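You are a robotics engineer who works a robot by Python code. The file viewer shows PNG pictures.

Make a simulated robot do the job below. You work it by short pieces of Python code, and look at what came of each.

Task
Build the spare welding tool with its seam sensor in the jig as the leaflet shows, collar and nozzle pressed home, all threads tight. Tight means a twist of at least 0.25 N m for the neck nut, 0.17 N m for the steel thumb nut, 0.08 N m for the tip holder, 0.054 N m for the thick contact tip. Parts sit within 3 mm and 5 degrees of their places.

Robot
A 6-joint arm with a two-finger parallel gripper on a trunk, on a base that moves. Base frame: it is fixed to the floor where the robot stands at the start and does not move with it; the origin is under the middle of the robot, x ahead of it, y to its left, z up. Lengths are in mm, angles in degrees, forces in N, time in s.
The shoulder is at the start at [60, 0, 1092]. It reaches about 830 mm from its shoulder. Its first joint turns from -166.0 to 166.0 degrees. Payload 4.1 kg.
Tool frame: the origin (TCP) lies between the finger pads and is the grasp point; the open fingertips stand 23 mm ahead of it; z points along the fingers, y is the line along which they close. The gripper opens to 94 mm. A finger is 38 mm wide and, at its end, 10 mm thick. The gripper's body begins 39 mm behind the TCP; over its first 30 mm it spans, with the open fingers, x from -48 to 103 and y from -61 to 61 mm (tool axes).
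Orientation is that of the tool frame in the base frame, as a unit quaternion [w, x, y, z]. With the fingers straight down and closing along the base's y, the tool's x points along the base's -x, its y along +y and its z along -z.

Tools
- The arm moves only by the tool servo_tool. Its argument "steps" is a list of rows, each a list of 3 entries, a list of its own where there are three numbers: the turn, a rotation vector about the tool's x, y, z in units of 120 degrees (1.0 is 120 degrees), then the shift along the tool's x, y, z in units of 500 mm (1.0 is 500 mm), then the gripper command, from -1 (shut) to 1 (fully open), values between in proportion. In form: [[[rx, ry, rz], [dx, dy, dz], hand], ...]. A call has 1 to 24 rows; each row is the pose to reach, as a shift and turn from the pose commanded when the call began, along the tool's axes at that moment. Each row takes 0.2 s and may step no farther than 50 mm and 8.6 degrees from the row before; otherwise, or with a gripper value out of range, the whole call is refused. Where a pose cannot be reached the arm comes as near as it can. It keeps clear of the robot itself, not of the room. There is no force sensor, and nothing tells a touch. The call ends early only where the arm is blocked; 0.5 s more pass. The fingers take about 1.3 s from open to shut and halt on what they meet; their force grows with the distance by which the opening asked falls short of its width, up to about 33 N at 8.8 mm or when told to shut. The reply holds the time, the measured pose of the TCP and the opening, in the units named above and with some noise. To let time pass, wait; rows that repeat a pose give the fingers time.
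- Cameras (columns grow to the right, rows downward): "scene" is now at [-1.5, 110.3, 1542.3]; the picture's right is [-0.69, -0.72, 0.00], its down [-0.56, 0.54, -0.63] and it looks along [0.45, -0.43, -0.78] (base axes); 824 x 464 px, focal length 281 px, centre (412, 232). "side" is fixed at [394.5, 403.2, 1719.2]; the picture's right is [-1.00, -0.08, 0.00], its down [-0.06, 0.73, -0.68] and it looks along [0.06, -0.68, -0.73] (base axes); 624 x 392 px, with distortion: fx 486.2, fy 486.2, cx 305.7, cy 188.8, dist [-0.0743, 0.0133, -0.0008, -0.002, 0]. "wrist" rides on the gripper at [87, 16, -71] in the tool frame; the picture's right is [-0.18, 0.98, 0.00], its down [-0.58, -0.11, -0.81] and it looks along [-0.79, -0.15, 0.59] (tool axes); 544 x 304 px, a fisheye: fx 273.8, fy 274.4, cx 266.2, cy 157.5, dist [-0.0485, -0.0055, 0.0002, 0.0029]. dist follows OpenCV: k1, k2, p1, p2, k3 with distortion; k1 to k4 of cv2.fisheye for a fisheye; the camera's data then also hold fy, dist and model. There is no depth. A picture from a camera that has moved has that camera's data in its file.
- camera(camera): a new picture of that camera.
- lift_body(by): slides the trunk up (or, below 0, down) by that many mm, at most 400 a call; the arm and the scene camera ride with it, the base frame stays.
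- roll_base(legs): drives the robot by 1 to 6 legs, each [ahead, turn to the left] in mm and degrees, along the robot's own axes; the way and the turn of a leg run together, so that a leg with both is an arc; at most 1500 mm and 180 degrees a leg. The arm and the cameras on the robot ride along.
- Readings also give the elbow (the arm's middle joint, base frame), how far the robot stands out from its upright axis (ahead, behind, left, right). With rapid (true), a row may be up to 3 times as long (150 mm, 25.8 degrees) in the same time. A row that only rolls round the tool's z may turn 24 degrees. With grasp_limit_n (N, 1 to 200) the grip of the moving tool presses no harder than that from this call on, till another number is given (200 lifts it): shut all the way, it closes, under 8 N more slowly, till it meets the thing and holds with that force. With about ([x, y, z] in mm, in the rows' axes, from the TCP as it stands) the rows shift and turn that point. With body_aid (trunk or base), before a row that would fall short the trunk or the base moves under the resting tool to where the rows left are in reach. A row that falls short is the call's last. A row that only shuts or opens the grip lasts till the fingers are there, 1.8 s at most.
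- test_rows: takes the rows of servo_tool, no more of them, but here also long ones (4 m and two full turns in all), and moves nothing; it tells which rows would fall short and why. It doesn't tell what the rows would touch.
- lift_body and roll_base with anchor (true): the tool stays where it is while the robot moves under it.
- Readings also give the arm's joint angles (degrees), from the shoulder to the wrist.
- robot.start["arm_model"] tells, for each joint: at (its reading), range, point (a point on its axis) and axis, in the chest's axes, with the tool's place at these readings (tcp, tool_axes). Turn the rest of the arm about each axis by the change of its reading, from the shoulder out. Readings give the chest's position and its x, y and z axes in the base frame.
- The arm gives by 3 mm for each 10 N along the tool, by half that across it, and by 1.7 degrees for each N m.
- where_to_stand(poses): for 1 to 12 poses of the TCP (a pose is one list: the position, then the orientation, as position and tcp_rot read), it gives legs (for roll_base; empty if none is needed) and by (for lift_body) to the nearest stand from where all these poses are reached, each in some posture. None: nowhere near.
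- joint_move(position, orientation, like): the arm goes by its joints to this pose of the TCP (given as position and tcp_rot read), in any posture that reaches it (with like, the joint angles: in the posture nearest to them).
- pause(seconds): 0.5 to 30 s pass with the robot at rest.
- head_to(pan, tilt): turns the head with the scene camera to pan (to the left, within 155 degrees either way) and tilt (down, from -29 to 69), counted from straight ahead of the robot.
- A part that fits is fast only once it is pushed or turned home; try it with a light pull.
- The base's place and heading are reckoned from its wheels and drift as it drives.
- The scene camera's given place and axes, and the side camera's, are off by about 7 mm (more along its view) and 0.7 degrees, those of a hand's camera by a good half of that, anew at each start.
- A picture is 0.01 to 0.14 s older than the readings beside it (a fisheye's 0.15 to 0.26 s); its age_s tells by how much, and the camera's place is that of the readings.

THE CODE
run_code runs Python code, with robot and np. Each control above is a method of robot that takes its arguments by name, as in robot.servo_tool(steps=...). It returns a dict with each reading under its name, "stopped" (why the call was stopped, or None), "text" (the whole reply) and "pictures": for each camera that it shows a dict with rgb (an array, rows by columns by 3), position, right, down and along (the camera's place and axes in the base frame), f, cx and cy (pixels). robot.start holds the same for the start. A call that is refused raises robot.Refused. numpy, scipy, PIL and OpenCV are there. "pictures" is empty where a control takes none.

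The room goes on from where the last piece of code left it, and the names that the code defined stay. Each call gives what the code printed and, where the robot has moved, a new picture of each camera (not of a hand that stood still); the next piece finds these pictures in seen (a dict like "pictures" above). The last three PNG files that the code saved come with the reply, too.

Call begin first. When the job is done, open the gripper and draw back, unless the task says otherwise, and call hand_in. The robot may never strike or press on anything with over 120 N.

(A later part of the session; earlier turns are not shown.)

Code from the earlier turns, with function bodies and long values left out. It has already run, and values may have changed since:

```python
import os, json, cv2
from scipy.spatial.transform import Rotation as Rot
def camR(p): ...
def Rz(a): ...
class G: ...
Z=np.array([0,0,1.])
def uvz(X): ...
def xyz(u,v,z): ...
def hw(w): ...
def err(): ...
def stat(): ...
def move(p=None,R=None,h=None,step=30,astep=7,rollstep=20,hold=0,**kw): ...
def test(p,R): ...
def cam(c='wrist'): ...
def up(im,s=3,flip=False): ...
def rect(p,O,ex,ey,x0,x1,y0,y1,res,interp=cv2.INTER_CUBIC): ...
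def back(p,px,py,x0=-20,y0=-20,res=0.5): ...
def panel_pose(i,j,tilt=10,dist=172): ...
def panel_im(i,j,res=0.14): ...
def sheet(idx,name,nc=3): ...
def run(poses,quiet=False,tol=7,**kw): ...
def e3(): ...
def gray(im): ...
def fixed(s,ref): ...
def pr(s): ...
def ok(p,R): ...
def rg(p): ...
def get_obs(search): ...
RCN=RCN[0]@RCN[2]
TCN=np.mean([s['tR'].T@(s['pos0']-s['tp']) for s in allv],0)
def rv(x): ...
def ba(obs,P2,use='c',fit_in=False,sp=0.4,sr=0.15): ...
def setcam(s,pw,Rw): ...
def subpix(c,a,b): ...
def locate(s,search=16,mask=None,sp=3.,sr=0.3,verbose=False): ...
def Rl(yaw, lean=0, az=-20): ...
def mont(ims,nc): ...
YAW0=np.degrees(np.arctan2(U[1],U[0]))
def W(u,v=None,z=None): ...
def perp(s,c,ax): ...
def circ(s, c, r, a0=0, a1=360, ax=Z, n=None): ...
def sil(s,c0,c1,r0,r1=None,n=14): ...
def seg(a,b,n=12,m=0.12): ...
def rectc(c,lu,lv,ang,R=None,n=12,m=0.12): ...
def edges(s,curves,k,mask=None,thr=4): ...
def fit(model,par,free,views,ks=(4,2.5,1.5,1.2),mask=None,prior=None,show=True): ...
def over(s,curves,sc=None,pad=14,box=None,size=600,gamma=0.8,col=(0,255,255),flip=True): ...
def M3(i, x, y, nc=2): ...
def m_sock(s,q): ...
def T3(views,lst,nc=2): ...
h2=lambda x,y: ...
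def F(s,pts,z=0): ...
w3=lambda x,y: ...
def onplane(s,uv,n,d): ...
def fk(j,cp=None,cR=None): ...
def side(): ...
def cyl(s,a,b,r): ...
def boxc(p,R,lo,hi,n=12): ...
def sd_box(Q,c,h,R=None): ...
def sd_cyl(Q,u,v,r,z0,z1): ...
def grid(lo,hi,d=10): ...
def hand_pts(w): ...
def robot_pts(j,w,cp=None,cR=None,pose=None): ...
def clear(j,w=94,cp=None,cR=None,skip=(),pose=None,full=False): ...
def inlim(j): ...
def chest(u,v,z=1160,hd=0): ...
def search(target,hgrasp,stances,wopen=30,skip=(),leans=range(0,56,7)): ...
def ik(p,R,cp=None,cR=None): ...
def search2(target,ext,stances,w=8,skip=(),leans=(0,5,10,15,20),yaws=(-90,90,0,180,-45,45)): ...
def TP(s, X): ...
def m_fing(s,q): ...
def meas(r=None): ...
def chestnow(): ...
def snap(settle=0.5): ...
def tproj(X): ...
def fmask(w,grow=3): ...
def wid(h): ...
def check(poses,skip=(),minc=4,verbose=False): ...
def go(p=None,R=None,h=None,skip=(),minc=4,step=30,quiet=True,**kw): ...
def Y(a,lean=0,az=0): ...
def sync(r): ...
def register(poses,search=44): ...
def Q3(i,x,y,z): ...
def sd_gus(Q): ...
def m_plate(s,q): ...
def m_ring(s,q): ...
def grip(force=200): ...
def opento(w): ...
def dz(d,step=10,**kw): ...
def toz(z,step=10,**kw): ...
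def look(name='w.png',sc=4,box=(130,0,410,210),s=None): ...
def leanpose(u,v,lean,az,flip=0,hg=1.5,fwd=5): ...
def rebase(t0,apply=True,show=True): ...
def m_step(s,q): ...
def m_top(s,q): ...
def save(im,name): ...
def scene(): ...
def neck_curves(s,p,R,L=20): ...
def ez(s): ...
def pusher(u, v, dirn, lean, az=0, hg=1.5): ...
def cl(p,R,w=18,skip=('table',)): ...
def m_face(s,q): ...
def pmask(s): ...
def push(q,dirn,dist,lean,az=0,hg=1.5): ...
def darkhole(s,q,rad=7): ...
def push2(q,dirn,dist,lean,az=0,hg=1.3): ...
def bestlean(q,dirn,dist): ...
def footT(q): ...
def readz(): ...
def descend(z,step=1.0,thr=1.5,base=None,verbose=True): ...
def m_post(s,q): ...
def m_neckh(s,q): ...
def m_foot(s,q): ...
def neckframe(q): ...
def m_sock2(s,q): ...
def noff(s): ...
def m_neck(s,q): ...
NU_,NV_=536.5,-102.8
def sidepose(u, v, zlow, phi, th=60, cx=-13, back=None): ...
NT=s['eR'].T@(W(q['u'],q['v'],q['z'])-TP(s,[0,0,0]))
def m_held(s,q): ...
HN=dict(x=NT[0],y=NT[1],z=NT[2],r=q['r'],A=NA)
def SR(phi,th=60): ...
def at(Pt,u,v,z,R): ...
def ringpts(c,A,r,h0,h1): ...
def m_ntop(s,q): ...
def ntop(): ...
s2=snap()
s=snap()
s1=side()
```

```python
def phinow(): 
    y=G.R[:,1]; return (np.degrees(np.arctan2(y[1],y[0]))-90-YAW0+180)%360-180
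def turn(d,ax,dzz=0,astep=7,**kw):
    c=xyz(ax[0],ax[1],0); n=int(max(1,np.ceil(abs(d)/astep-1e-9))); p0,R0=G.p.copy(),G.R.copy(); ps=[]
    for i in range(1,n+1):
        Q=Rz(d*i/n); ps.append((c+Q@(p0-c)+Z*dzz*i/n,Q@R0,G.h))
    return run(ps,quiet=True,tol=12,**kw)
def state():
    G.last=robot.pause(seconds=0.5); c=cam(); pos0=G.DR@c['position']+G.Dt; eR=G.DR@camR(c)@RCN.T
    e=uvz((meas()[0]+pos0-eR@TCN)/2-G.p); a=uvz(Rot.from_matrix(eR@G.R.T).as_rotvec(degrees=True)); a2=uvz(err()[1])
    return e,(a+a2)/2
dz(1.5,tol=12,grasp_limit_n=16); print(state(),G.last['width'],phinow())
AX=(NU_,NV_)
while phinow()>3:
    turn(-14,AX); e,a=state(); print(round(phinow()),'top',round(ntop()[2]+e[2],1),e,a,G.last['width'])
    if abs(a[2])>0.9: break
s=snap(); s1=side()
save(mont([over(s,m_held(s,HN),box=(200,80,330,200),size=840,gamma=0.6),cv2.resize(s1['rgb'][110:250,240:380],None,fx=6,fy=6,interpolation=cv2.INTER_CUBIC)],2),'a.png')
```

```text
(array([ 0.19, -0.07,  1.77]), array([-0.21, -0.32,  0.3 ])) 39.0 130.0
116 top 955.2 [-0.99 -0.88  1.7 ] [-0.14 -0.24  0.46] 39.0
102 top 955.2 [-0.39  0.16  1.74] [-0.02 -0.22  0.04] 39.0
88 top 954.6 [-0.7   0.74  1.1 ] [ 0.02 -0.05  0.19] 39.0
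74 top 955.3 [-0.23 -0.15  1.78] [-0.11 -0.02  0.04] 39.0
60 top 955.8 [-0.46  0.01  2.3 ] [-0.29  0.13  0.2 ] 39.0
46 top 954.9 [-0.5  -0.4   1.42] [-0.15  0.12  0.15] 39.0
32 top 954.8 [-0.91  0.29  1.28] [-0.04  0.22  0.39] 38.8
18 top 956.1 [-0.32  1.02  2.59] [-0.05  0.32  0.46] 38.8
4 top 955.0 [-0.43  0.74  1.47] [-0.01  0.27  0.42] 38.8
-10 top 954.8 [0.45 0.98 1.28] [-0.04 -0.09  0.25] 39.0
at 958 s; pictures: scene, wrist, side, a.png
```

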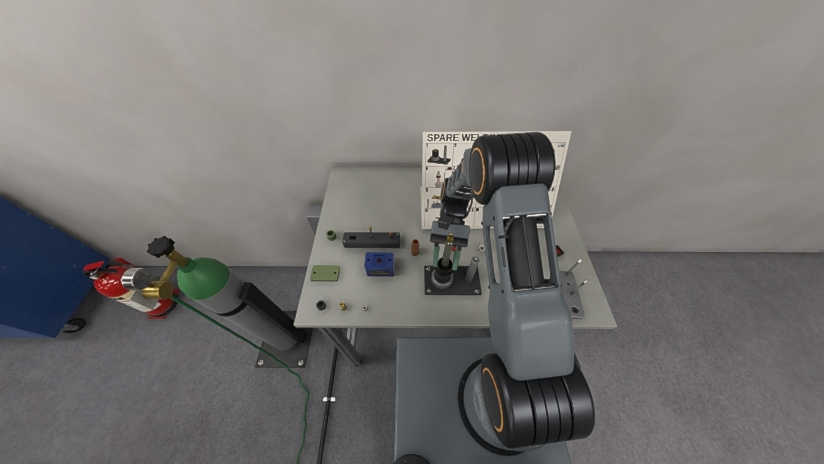

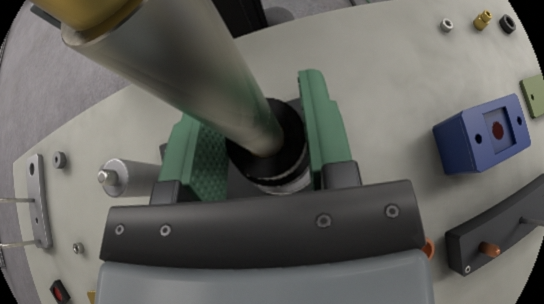

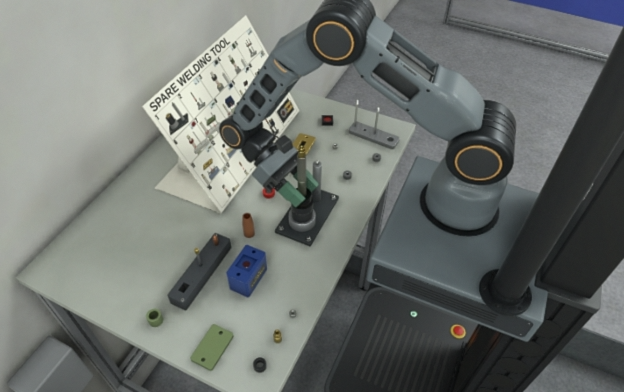

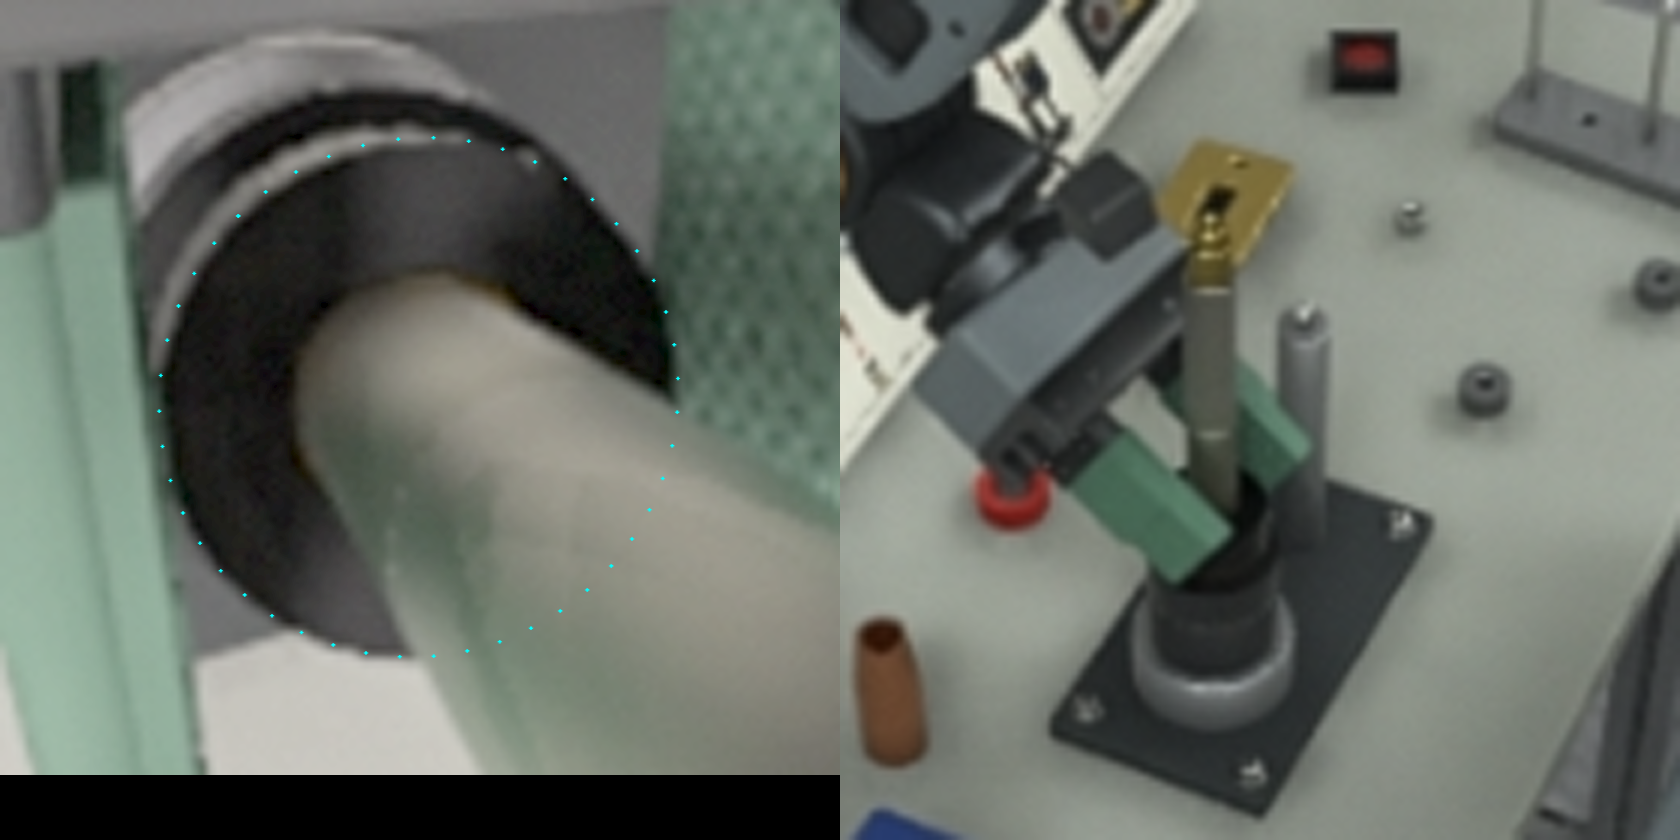

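```python
for d in (1.5,1.5,1.5,-1.5,-1.5,-1):
    dz(d,tol=12); e,a=state(); print('cmd top',round(ntop()[2],1),'top',round(ntop()[2]+e[2],1),e,a)
```

```text
cmd top 955.0 top 954.8 [ 0.42  0.99 -0.17] [-0.06 -0.11  0.25]
cmd top 956.5 top 954.8 [ 0.45  0.96 -1.67] [-0.12 -0.08  0.29]
cmd top 958.0 top 954.8 [ 0.42  0.98 -3.17] [-0.09 -0.07  0.28]
cmd top 956.5 top 954.8 [ 0.45  0.96 -1.66] [-0.08 -0.05  0.28]
cmd top 955.0 top 954.7 [ 0.46  0.98 -0.25] [-0.08 -0.03  0.28]
cmd top 954.0 top 954.7 [0.44 0.98 0.75] [-0.05  0.04  0.29]
at 964 s; pictures: scene, wrist, side
```

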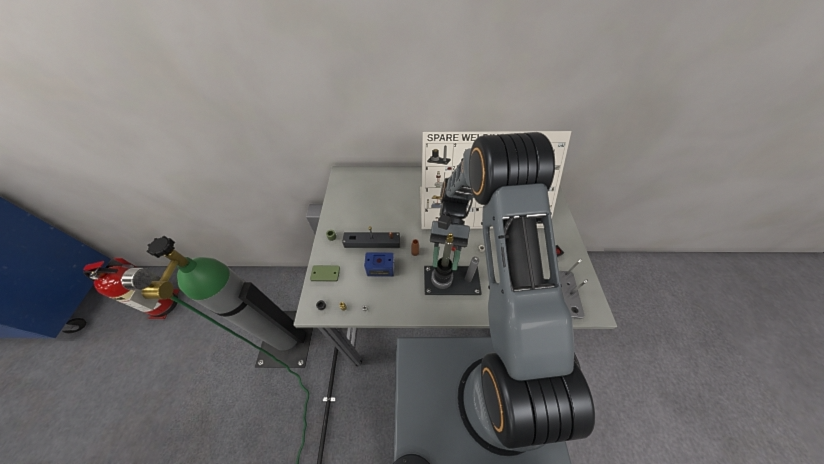

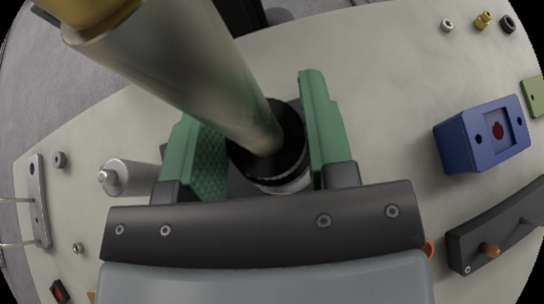

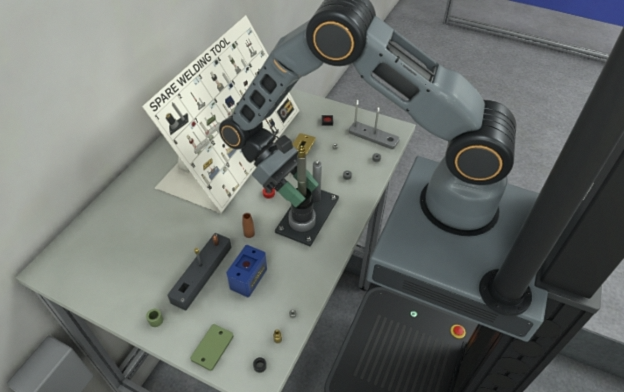

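```python
def stroke(force=16,p0=135,p1=0,st=15,thr=0.8,w=47):
    opento(w); 
    Q=Rz(p0-phinow()); turn(p0-phinow(),AX,astep=8)
    move(h=-1,quiet=True,grasp_limit_n=force); G.last=robot.pause(seconds=0.6); e,a=state(); L=[(phinow(),ntop()[2]+e[2],e[2],a[2])]; wd=G.last['width']
    while phinow()>p1+1:
        turn(-min(st,phinow()-p1),AX,astep=7.5); e,a=state(); L.append((phinow(),ntop()[2]+e[2],e[2],a[2]))
        if a[2]>thr: break
    L=np.array(L); print('w',wd,G.last['width'],'ez',np.round(L[:,2],1),'mean %.2f'%L[:,2].mean(),'\n   twist',np.round(L[:,3],2),'end phi',round(phinow()))
    return L
for k in range(2):
    L=stroke()
    if L[-1,3]>0.8: break
    dz(-0.5,tol=12)
s=snap(); s1=side()
save(mont([over(s,m_held(s,HN),box=(200,80,330,200),size=840,gamma=0.6),cv2.resize(s1['rgb'][110:250,240:380],None,fx=6,fy=6,interpolation=cv2.INTER_CUBIC)],2),'a.png')
```

```text
w 39.3 39.3 ez [ 0.4  0.1  0.3 -0.6  0.2  0.7  0.1 -0.1  0.  -0.2] mean 0.09 
   twist [0.02 0.26 0.23 0.4  0.25 0.2  0.34 0.21 0.22 0.28] end phi 0
w 38.8 38.2 ez [ 0.4  1.2  0.1 -0.5  0.5  0.1  0.2 -1.  -0.2 -0.6] mean 0.02 
   twist [ 0.16  0.15  0.29  0.23  0.47 -0.01  0.18  0.28  0.25  0.06] end phi 0
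at 1003 s; pictures: scene, wrist, side, a.png
```

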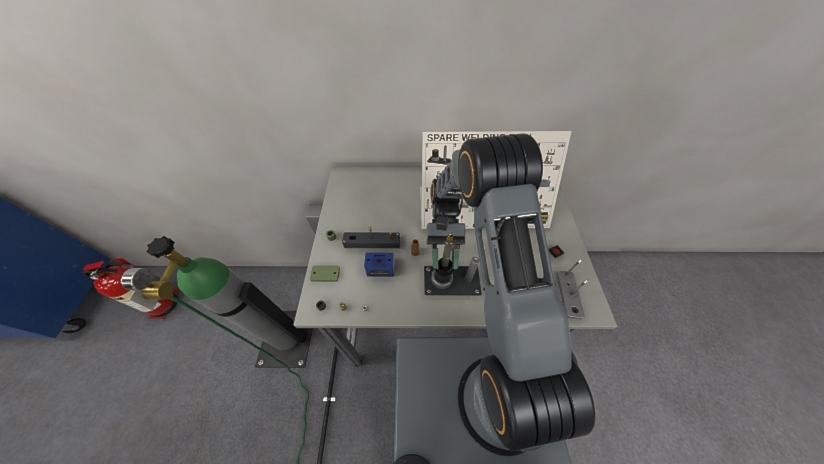

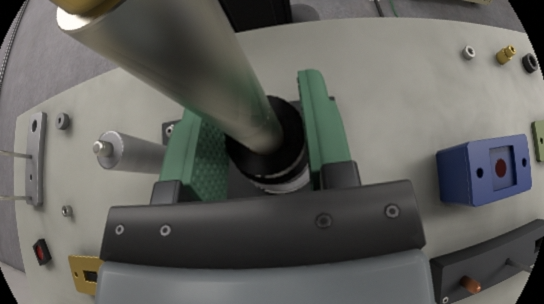

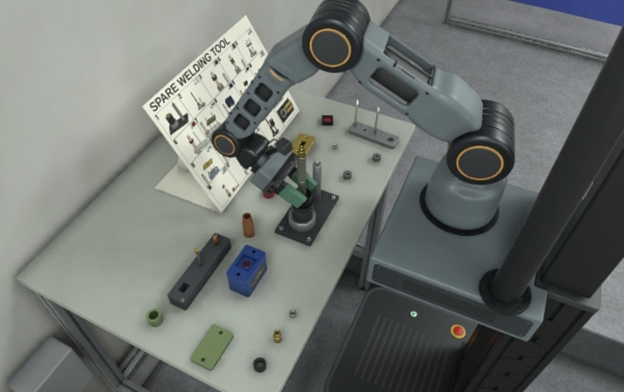

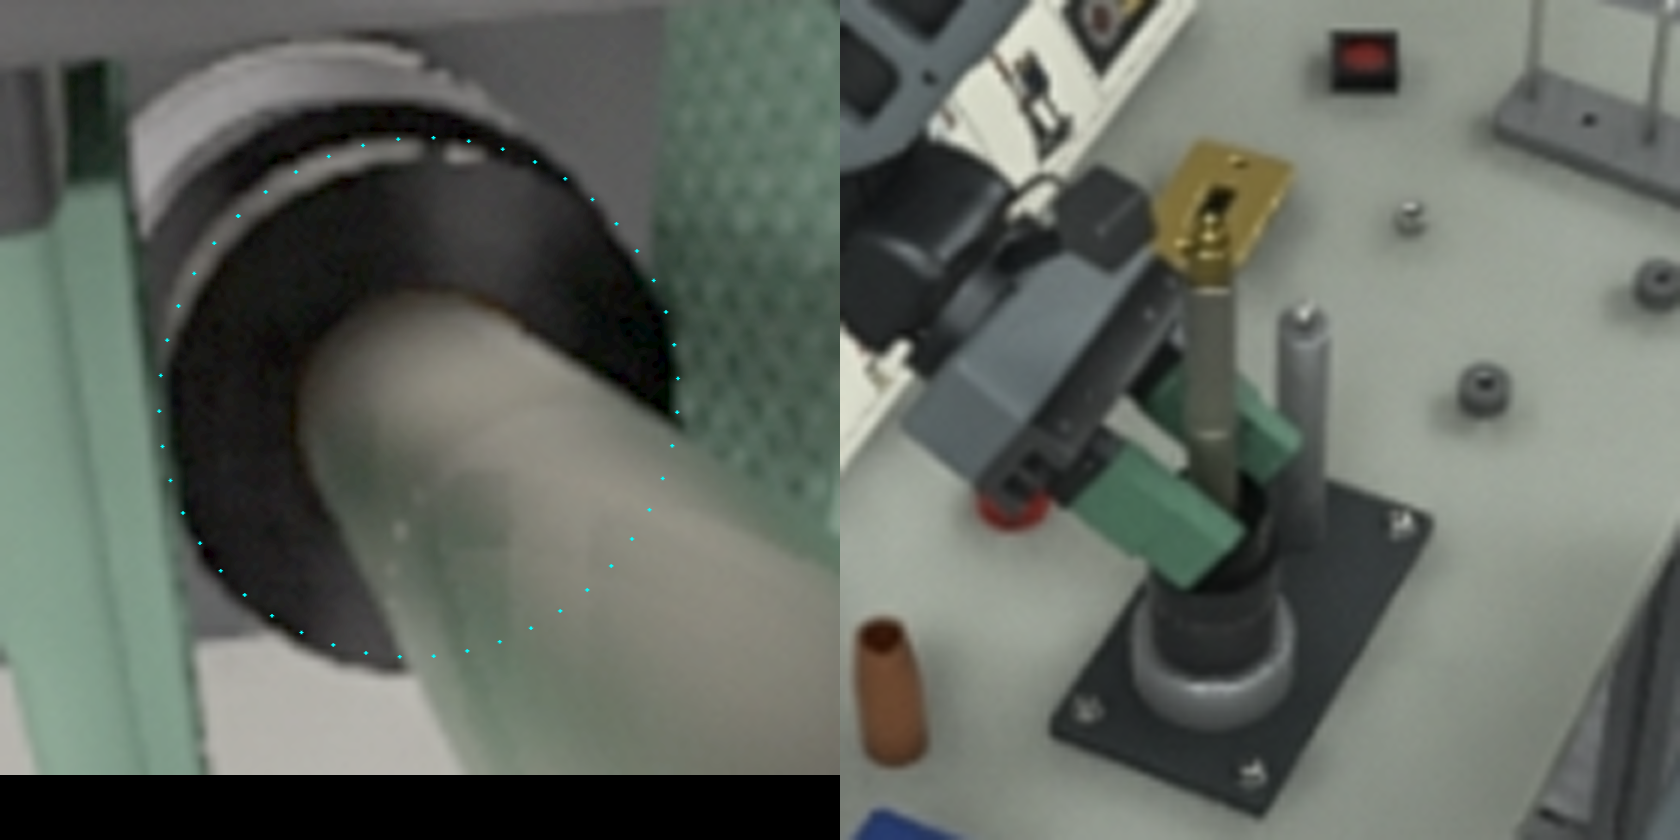

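```python
for k in range(4):
    L=stroke()
    if L[-1,3]>0.8: break
    dz(-0.6,tol=12)
print(ntop())
s=snap(); s1=side()
save(mont([over(s,m_held(s,HN),box=(200,80,330,200),size=840,gamma=0.6),cv2.resize(s1['rgb'][110:250,240:380],None,fx=6,fy=6,interpolation=cv2.INTER_CUBIC)],2),'a.png')
```

```text
w 39.3 39.2 ez [0.5 0.9 1.  0.1 0.1 0.7 0.6 0.2 0.2 0.6] mean 0.49 
   twist [0.19 0.1  0.19 0.26 0.1  0.11 0.05 0.34 0.27 0.32] end phi 0
w 38.6 38.5 ez [ 0.5 -0.1  0.8  0.7  0.3  0.3  0.   0.4  0.1 -0.4] mean 0.25 
   twist [ 0.14  0.06 -0.13  0.35  0.37  0.12  0.15 -0.07  0.1   0.25] end phi 0
w 39.3 39.3 ez [-0.1  0.6  0.1  0.7  0.3 -0.4  0.1  0.2 -0.4 -0.1] mean 0.10 
   twist [0.17 0.11 0.25 0.07 0.23 0.16 0.08 0.45 0.27 0.18] end phi 0
w 38.3 38.3 ez [-0.9 -0.6 -0.4 -0.3 -1.5 -0.1 -0.4 -0.4 -1.  -0.4] mean -0.60 
   twist [-0.03  0.06  0.12  0.43  0.36  0.26  0.22  0.31  0.07  0.37] end phi 0
[ 536.5 -102.8  950.6]
at 1078 s; pictures: scene, wrist, side, a.png
```

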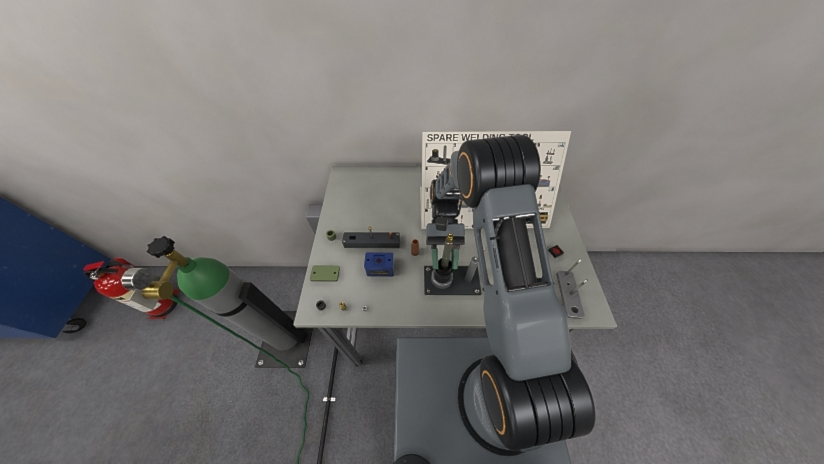

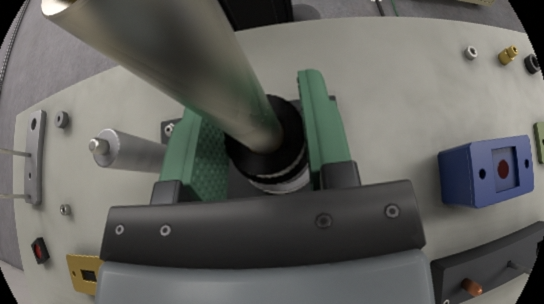

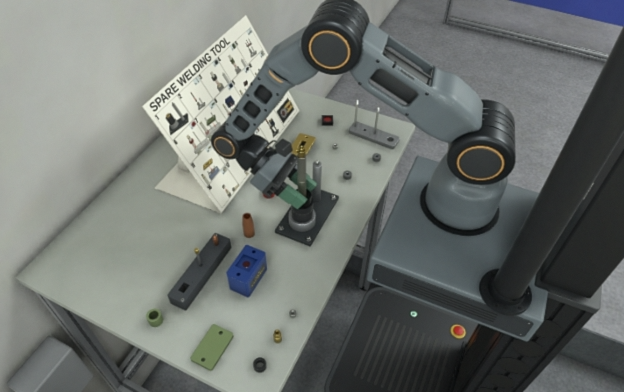

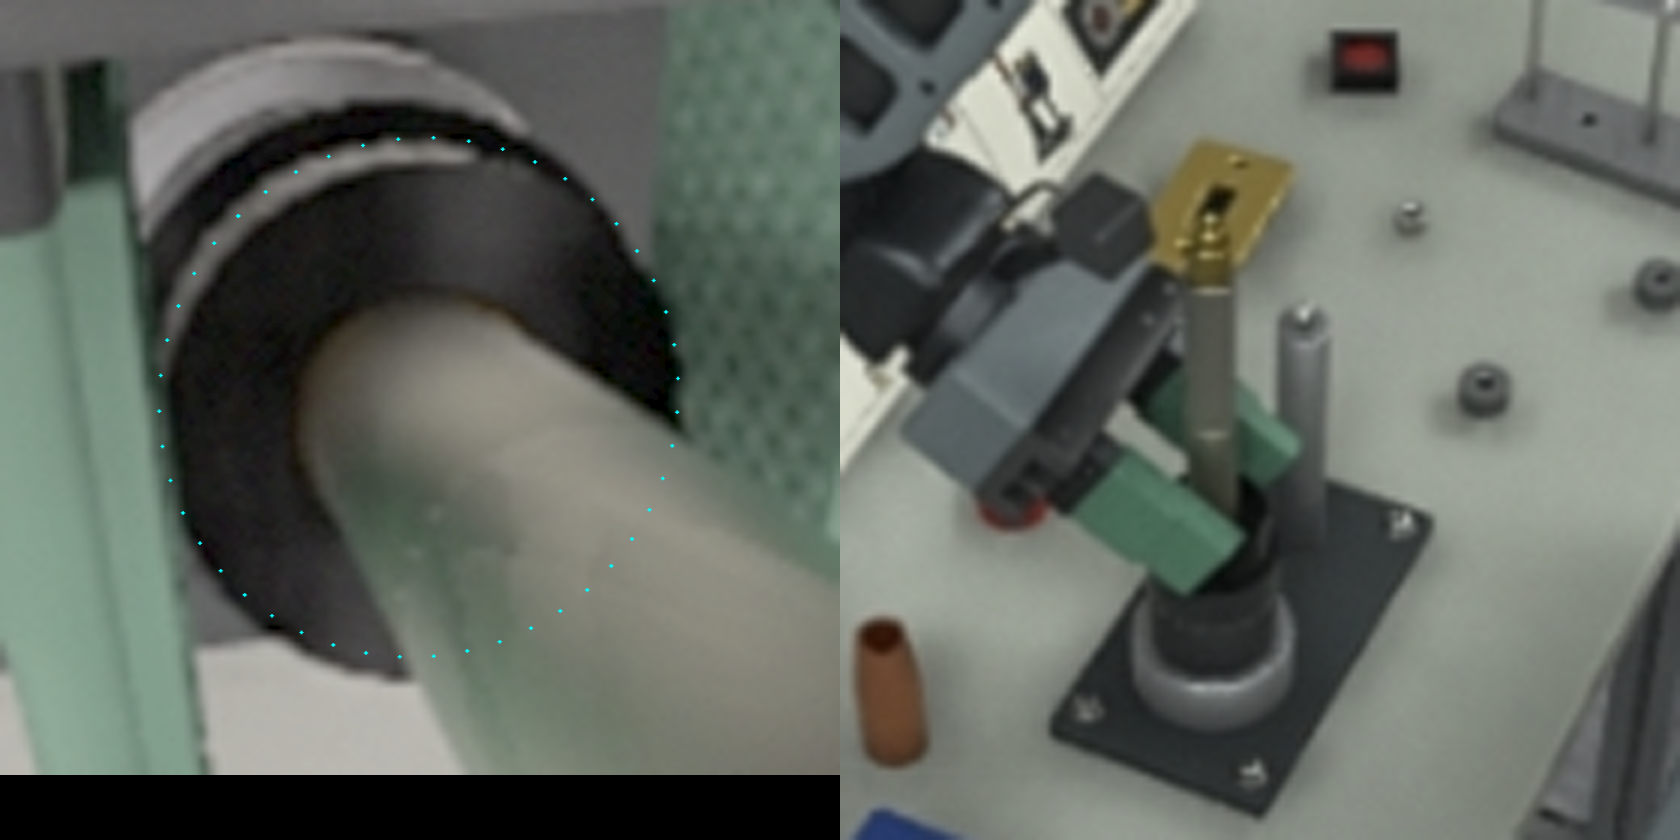

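```python
for k in range(3):
    L=stroke(thr=0.7)
    if L[-1,3]>0.7: break
    dz(-0.5,tol=12)
print(ntop())
s=snap(); s1=side()
save(mont([over(s,m_held(s,HN),box=(200,80,330,200),size=840,gamma=0.6),cv2.resize(s1['rgb'][110:250,240:380],None,fx=6,fy=6,interpolation=cv2.INTER_CUBIC)],2),'a.png')
```

```text
w 39.5 39.5 ez [-0.3  0.1 -0.1 -0.3  0.5 -0.4 -0.8 -0.  -0.9  0. ] mean -0.22 
   twist [-0.01  0.09  0.02  0.22  0.42  0.25  0.14  0.24  0.41  0.4 ] end phi 0
w 39.1 39.2 ez [-0.6 -0.8 -1.  -0.5] mean -0.73 
   twist [0.18 0.22 0.45 0.73] end phi 90
[ 536.5 -102.8  950.1]
at 1109 s; pictures: scene, wrist, side, a.png
```

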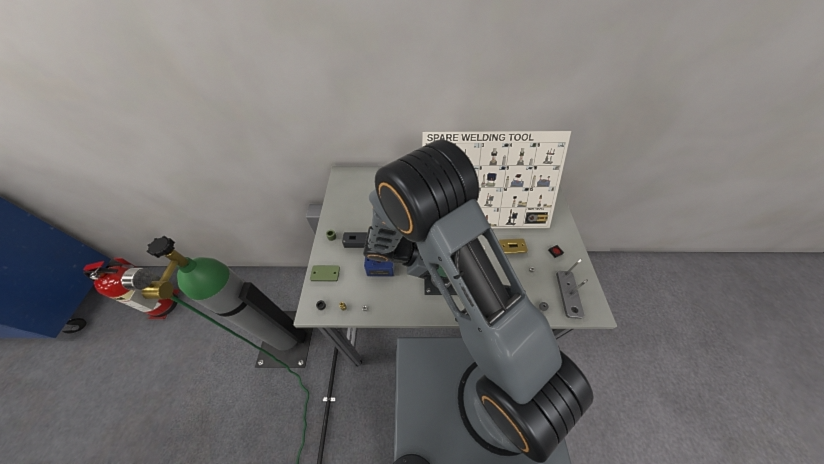

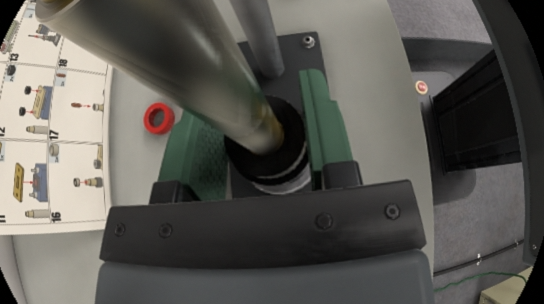

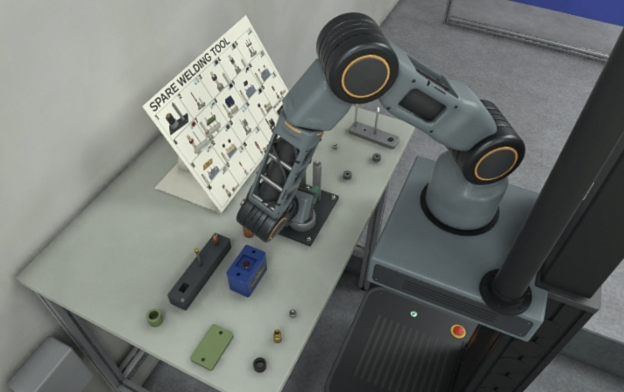

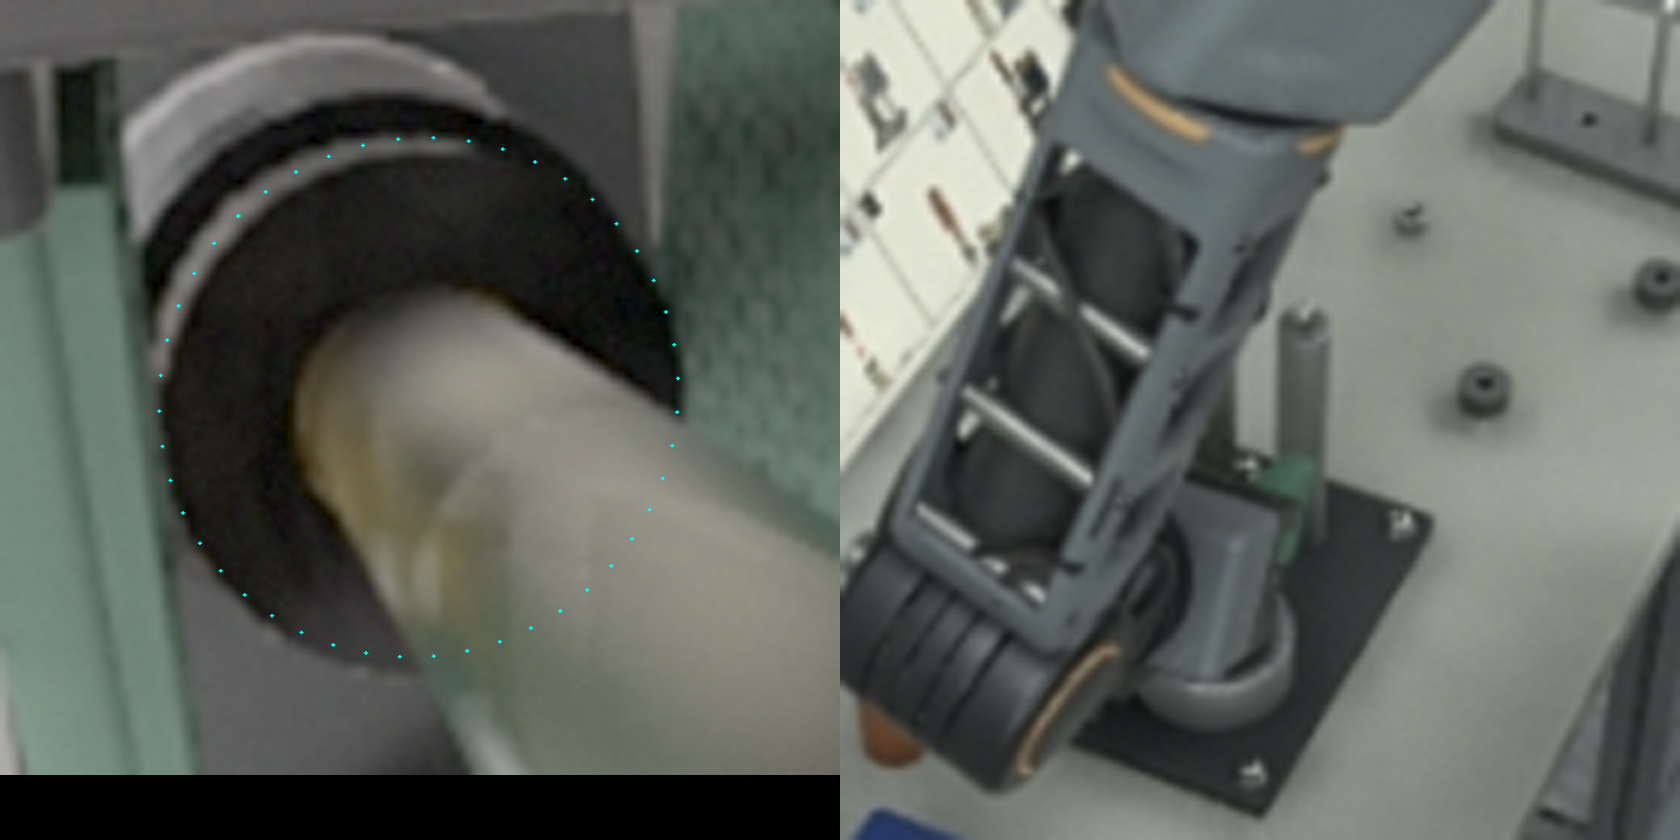

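```python
for i in range(6):
    turn(-3,AX); e,a=state(); print(round(phinow()),e,a,G.last['width'])
    if a[2]>1.15: break
```

```text
87 [-0.81  0.61 -1.31] [-0.06  0.19  0.42] 39.5
84 [ 0.1   2.92 -0.65] [0.11 0.21 0.4 ] 39.3
81 [ 0.46  2.58 -0.22] [-0.06  0.12  0.37] 39.3
78 [-0.07  2.71 -0.38] [-0.18  0.32  0.51] 39.1
75 [ 0.14  1.39 -0.45] [0.14 0.18 0.28] 38.6
72 [ 0.16  3.97 -0.39] [0.11 0.15 0.33] 38.2
at 1115 s; pictures: scene, wrist, side
```

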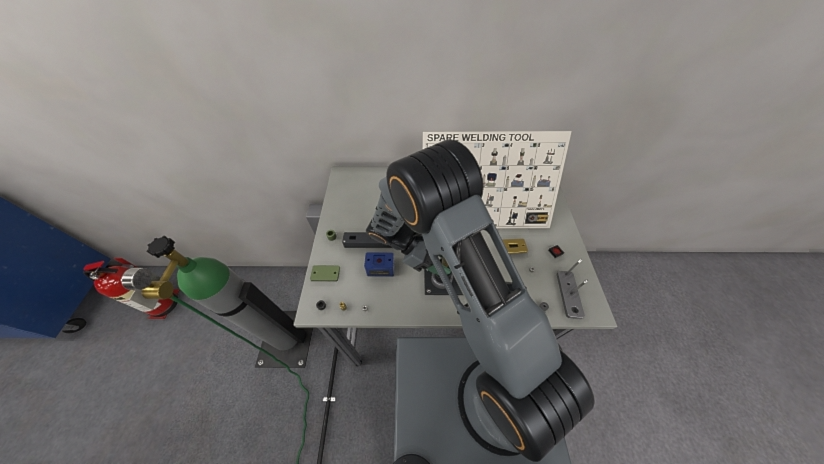

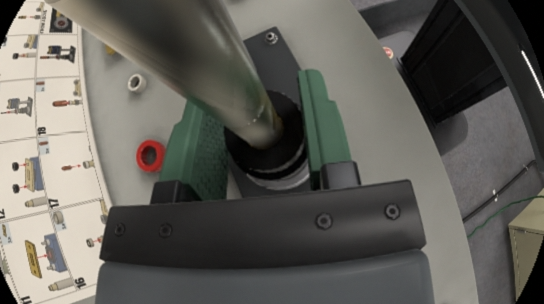

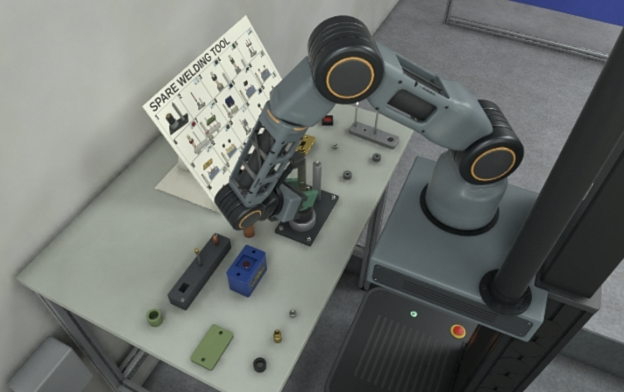

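```python
opento(47); e,a=state(); print('open',e,a)
turn(105-phinow(),AX); e,a=state(); print('open',e,a)
move(h=-1,quiet=True,grasp_limit_n=200); G.last=robot.pause(seconds=0.6); e0,a0=state(); print('shut',e0,a0,G.last['width'])
for i in range(10):
    turn(-0.4,AX); e,a=state(); print(round(phinow(),1),e,a,'twist Nm %.2f'%((a[2]-a0[2])/1.7),G.last['width'])
    if a[2]-a0[2]>0.95: break
```

```text
open [ 1.64  3.35 -0.99] [0.16 0.13 0.26]
open [1.47 3.54 0.09] [ 0.12 -0.09 -0.05]
shut [-0.95  2.49  0.65] [ 0.03  0.27 -0.13] 38.3
104.6 [-1.03  2.47  0.6 ] [-0.06  0.27  0.2 ] twist Nm 0.19 38.3
104.2 [-1.29  2.59  0.66] [-0.21  0.29  0.23] twist Nm 0.21 38.3
103.8 [-0.89  2.24 -0.07] [-0.23  0.29  0.18] twist Nm 0.18 38.2
103.4 [-1.6   2.69 -0.  ] [-0.06  0.35  0.32] twist Nm 0.26 38.2
103.0 [-1.05  2.33  0.41] [-0.23  0.31  0.35] twist Nm 0.28 38.2
102.6 [-1.03  2.32  0.45] [-0.09  0.3   0.52] twist Nm 0.38 38.2
102.2 [-1.71  2.13  0.56] [-0.19  0.35  0.37] twist Nm 0.29 38.2
101.8 [-1.65  2.09  0.6 ] [-0.03  0.34  0.38] twist Nm 0.30 38.2
101.4 [-0.54  2.27  0.14] [-0.19  0.25  0.45] twist Nm 0.34 38.1
101.0 [-0.54  2.25  0.17] [-0.07  0.26  0.42] twist Nm 0.32 38.2
at 1129 s; pictures: scene, wrist, side
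```

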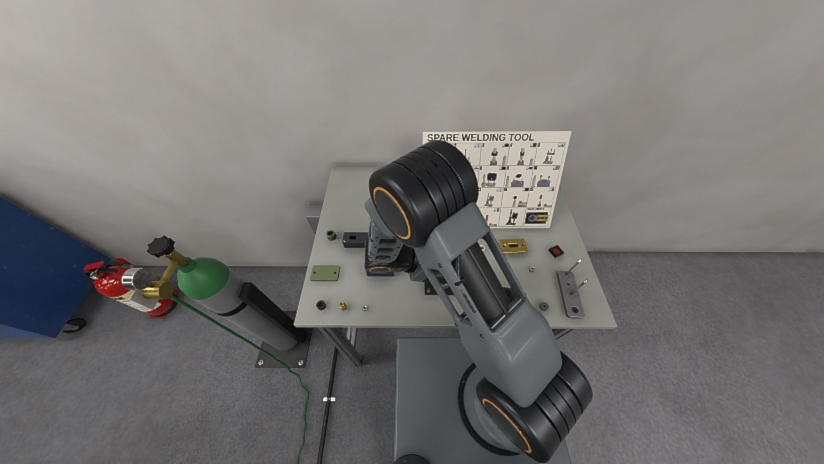

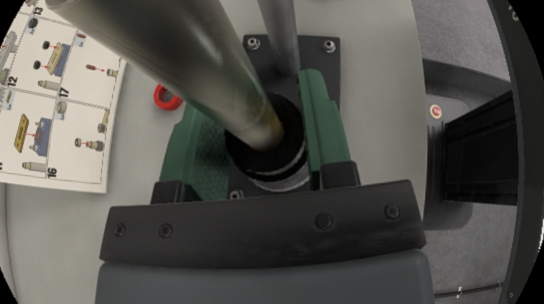

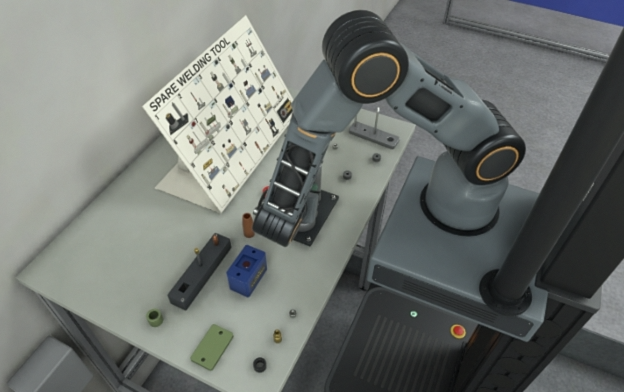

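```python
print(G.last['text'])
print(uvz(chestnow()[0]))
for l in G.log[-26:]:
    print(round(l[0],1),np.round(uvz(G.DR@np.array(l[3])+G.Dt-l[1]),1),l[5])
for i in range(8):
    turn(-1,AX); e,a=state(); print(round(phinow(),1),e,a,'twist Nm %.2f'%((a[2])/1.7),G.last['width'])
    if a[2]>0.9: break
```

```text
t: 1128.9
position: [466.3, -269.4, 963.1]
tcp_rot: [-0.381, -0.566, 0.656, -0.324]
width: 38.2
joint angles: [-39.6, 42.5, 0.0, 120.8, -53.8, 69.1, -15.9]
elbow: [364.0, -162.8, 1362.7]
trunk travel left (down, up): [-588.0, 2.0]
robot x, y, heading: [85.1, -224.7, -19.0]
stands out: [415.0, 263.0, 288.0, 268.0]
chest position: [87.8, -229.4, 1158.9]
chest axes: [[0.9455, -0.3257, 0.0005], [0.3257, 0.9455, -0.0002], [-0.0005, 0.0003, 1.0]]
head pan, tilt: [-0.1, 55.0]
[ 165.21 -186.99 1159.15]
1097.8 [0.4 5.5 0.9] 47.3
1101.0 [0.8 4.4 0.2] 47.3
1102.0 [ 2.   3.1 -0.8] 47.4
1103.2 [-0.9 -0.7 -0.5] 39.1
1105.2 [ 0.4  0.8 -1.3] 39.1
1106.4 [-0.8  1.2 -0.4] 39.2
1107.7 [-0.9  0.1 -0.3] 39.8
1109.2 [-0.5  1.3 -1.3] 39.7
1110.2 [ 1.1  2.9 -1.1] 39.4
1111.5 [ 1.3  3.1 -1.1] 39.3
1112.4 [ 0.1  2.3 -0.5] 39.3
1113.6 [ 0.2  0.7 -0.6] 38.9
1114.6 [ 0.6  4.5 -0.1] 38.4
1115.9 [ 1.8  3.5 -0.9] 47.4
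1117.9 [1.3 3.7 0.6] 47.4
1119.1 [-1.4  2.7  0.6] 38.4
1120.6 [-1.4  2.6  0.6] 38.3
1121.5 [-1.4  2.5  0.6] 38.3
1122.4 [-1.4  2.6  0.6] 38.3
1123.3 [-1.4  2.5  0.6] 38.3
1124.1 [-1.4  2.6  0.6] 38.2
1124.9 [-1.4  2.6  0.6] 38.2
1125.8 [-1.3  2.6  0.6] 38.2
1126.6 [-1.3  2.5  0.6] 38.2
1127.6 [-1.3  2.5  0.6] 38.2
1128.4 [-1.3  2.5  0.6] 38.3
100.0 [-0.54  2.11  0.15] [-0.09  0.14  0.74] twist Nm 0.44 38.3
99.0 [-0.37  1.95  0.32] [-0.16  0.29  0.49] twist Nm 0.29 38.0
98.0 [-0.36  1.97  0.32] [-0.05  0.22  0.62] twist Nm 0.36 38.0
97.0 [-0.19  1.43  0.29] [-0.16  0.26  0.42] twist Nm 0.25 38.0
96.0 [-0.19  1.37  0.26] [-0.02  0.27  0.67] twist Nm 0.39 38.0
95.0 [-0.56  2.43  0.45] [-0.2   0.18  0.51] twist Nm 0.30 38.0
94.0 [-0.88  2.18  0.4 ] [-0.15  0.1   0.67] twist Nm 0.40 38.0
93.0 [-0.2   2.42 -0.15] [-0.15  0.1   0.55] twist Nm 0.32 38.0
at 1136 s; pictures: scene, wrist, side
```

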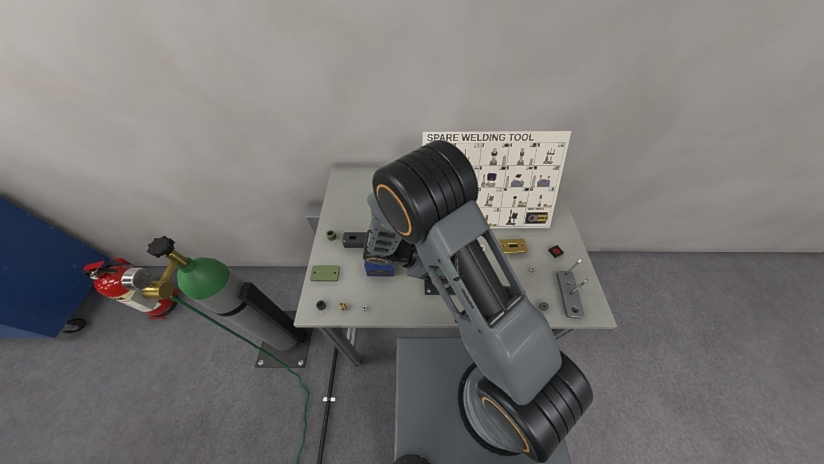

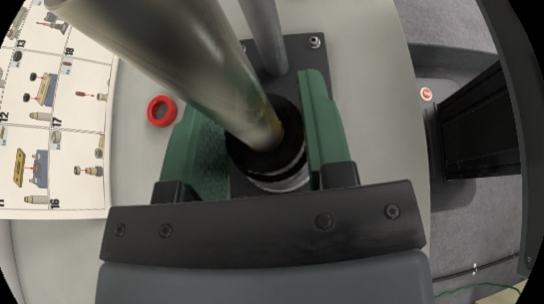

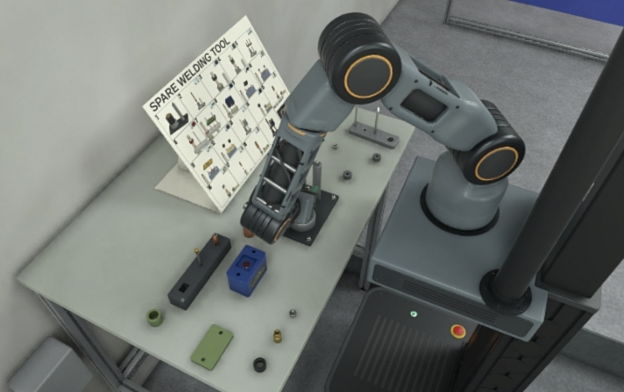

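```python
def resync(moves=((0,0,1.5),(0,0,-1.5),(0,0,1.5),(0,0,-1.5)),rot=True):
    E=[];A=[]
    for m in moves:
        move(G.p+xyz(*m),quiet=True,tol=12); e,a=state(); E.append(e); A.append(a)
    e=np.mean(E,0); a=np.mean(A,0); G.p=G.p+xyz(*e)
    if rot: G.R=rv(xyz(*a))@G.R
    G.t0=G.last['t']; print('resync',e,a,'sd',np.std(E,0))
opento(50)
E=[];A=[]
for d in (14,14,14,-14,-14,-14):
    turn(d,AX); e,a=state(); E.append(e);A.append(a); print(round(phinow()),e,a)
G.p=G.p+xyz(*np.mean(E,0)); G.R=rv(xyz(*np.mean(A,0)))@G.R; G.t0=G.last['t']
print(ntop(),phinow())
s=snap(); q=fit(m_held,dict(HN),'x y z',[s],prior=dict(x=1,y=2,z=1)); save(over(s,m_held(s,q),box=(200,80,330,200),size=840,gamma=0.6),'a.png'); print(uvz(TP(s,[q['x'],q['y'],q['z']])))
```

```text
107 [ 0.94  1.94 -0.06] [ 0.14  0.16 -0.2 ]
121 [ 0.67  3.55 -0.11] [ 0.14  0.18 -0.17]
135 [ 0.84  3.35 -0.49] [ 0.01 -0.02 -0.09]
121 [ 0.59  3.55 -0.32] [-0.08 -0.18  0.17]
107 [1.36 2.88 0.29] [-0.02 -0.22  0.23]
93 [ 0.7   3.84 -1.67] [-0.05  0.2   0.05]
[537.35 -99.61 949.7 ] 92.99758062504407
x=-8.55(0.61) y=1.44(0.16) z=13.10(0.39) | n 16/48 med 0.36 px
[ 536.23 -100.84  947.53]
at 1145 s; pictures: scene, wrist, side, a.png
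```

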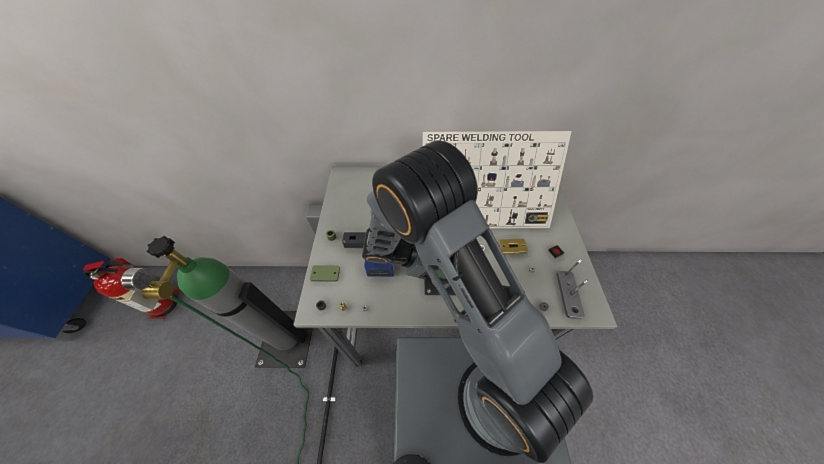

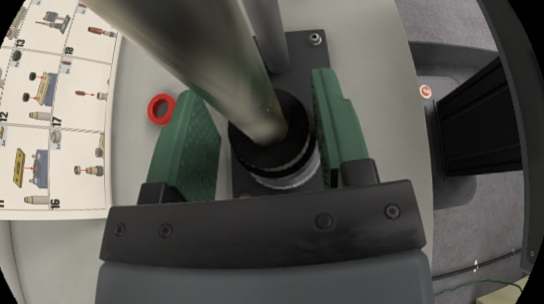

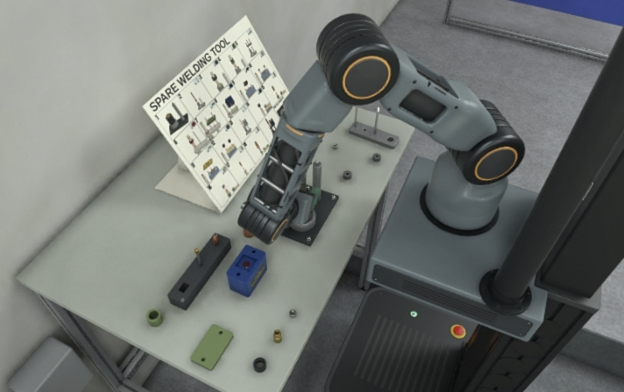

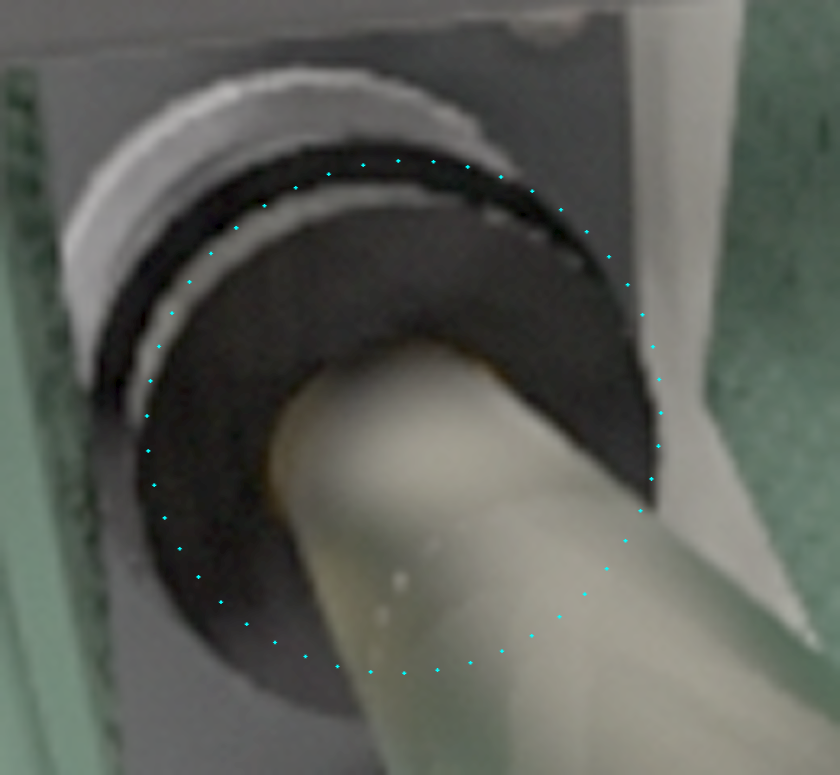

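```python
R=SR(125); turn(125-phinow(),ntop()[:2]); move(at(NT,NU_-0.3,NV_-0.5,949.5,R),R,quiet=True)
s=snap(); print(ez(s))
move(h=-1,quiet=True,grasp_limit_n=200); G.last=robot.pause(seconds=0.6); e0,a0=state(); print('shut',e0,a0,G.last['width'])
s1=snap(0)
for i in range(14):
    turn(-2,AX); e,a=state(); print(round(phinow(),1),e,a,'twist Nm %.2f'%((a[2]-0.15)/1.7),G.last['width'])
    if a[2]>1.05: break
save(mont([over(a,m_held(a,HN),box=(200,80,330,200),size=840,gamma=0.6) for a in(s,s1)],2),'a.png')
```

```text
[ 1.65 -0.09  0.09]
shut [ 0.82 -0.48 -0.42] [-0.08  0.13  0.16] 37.9
123.0 [ 0.49 -0.27  0.47] [-0.11  0.18  0.69] twist Nm 0.32 38.0
121.0 [ 0.73 -0.02  0.02] [-0.01  0.17  0.59] twist Nm 0.26 37.9
119.0 [ 0.98 -0.05  0.22] [-0.04  0.13  0.64] twist Nm 0.29 38.1
117.0 [ 0.88 -0.24  0.48] [-0.07  0.08  0.62] twist Nm 0.28 38.1
115.0 [ 0.23 -1.    0.75] [-0.07  0.08  0.75] twist Nm 0.35 38.1
113.0 [-0.18 -1.45 -0.27] [-0.17  0.1   0.76] twist Nm 0.36 38.1
111.0 [ 0.09 -0.76 -0.16] [-0.16  0.13  0.72] twist Nm 0.33 38.1
109.0 [-0.12 -1.14  0.29] [-0.13  0.12  0.8 ] twist Nm 0.38 38.1
107.0 [ 0.6  -0.71  0.26] [-0.18  0.06  0.85] twist Nm 0.41 38.1
105.0 [ 0.74 -1.35 -0.01] [-0.04  0.1   1.04] twist Nm 0.52 38.1
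103.0 [ 0.53 -1.51  0.49] [0.08 0.05 0.65] twist Nm 0.30 38.1
101.0 [ 0.73 -0.94  0.09] [0.02 0.11 0.9 ] twist Nm 0.44 38.1
99.0 [ 0.06 -0.31  0.44] [0.03 0.09 1.04] twist Nm 0.52 38.1
97.0 [ 0.17 -0.9   0.13] [0.05 0.08 0.83] twist Nm 0.40 38.1
at 1162 s; pictures: scene, wrist, side, a.png
```

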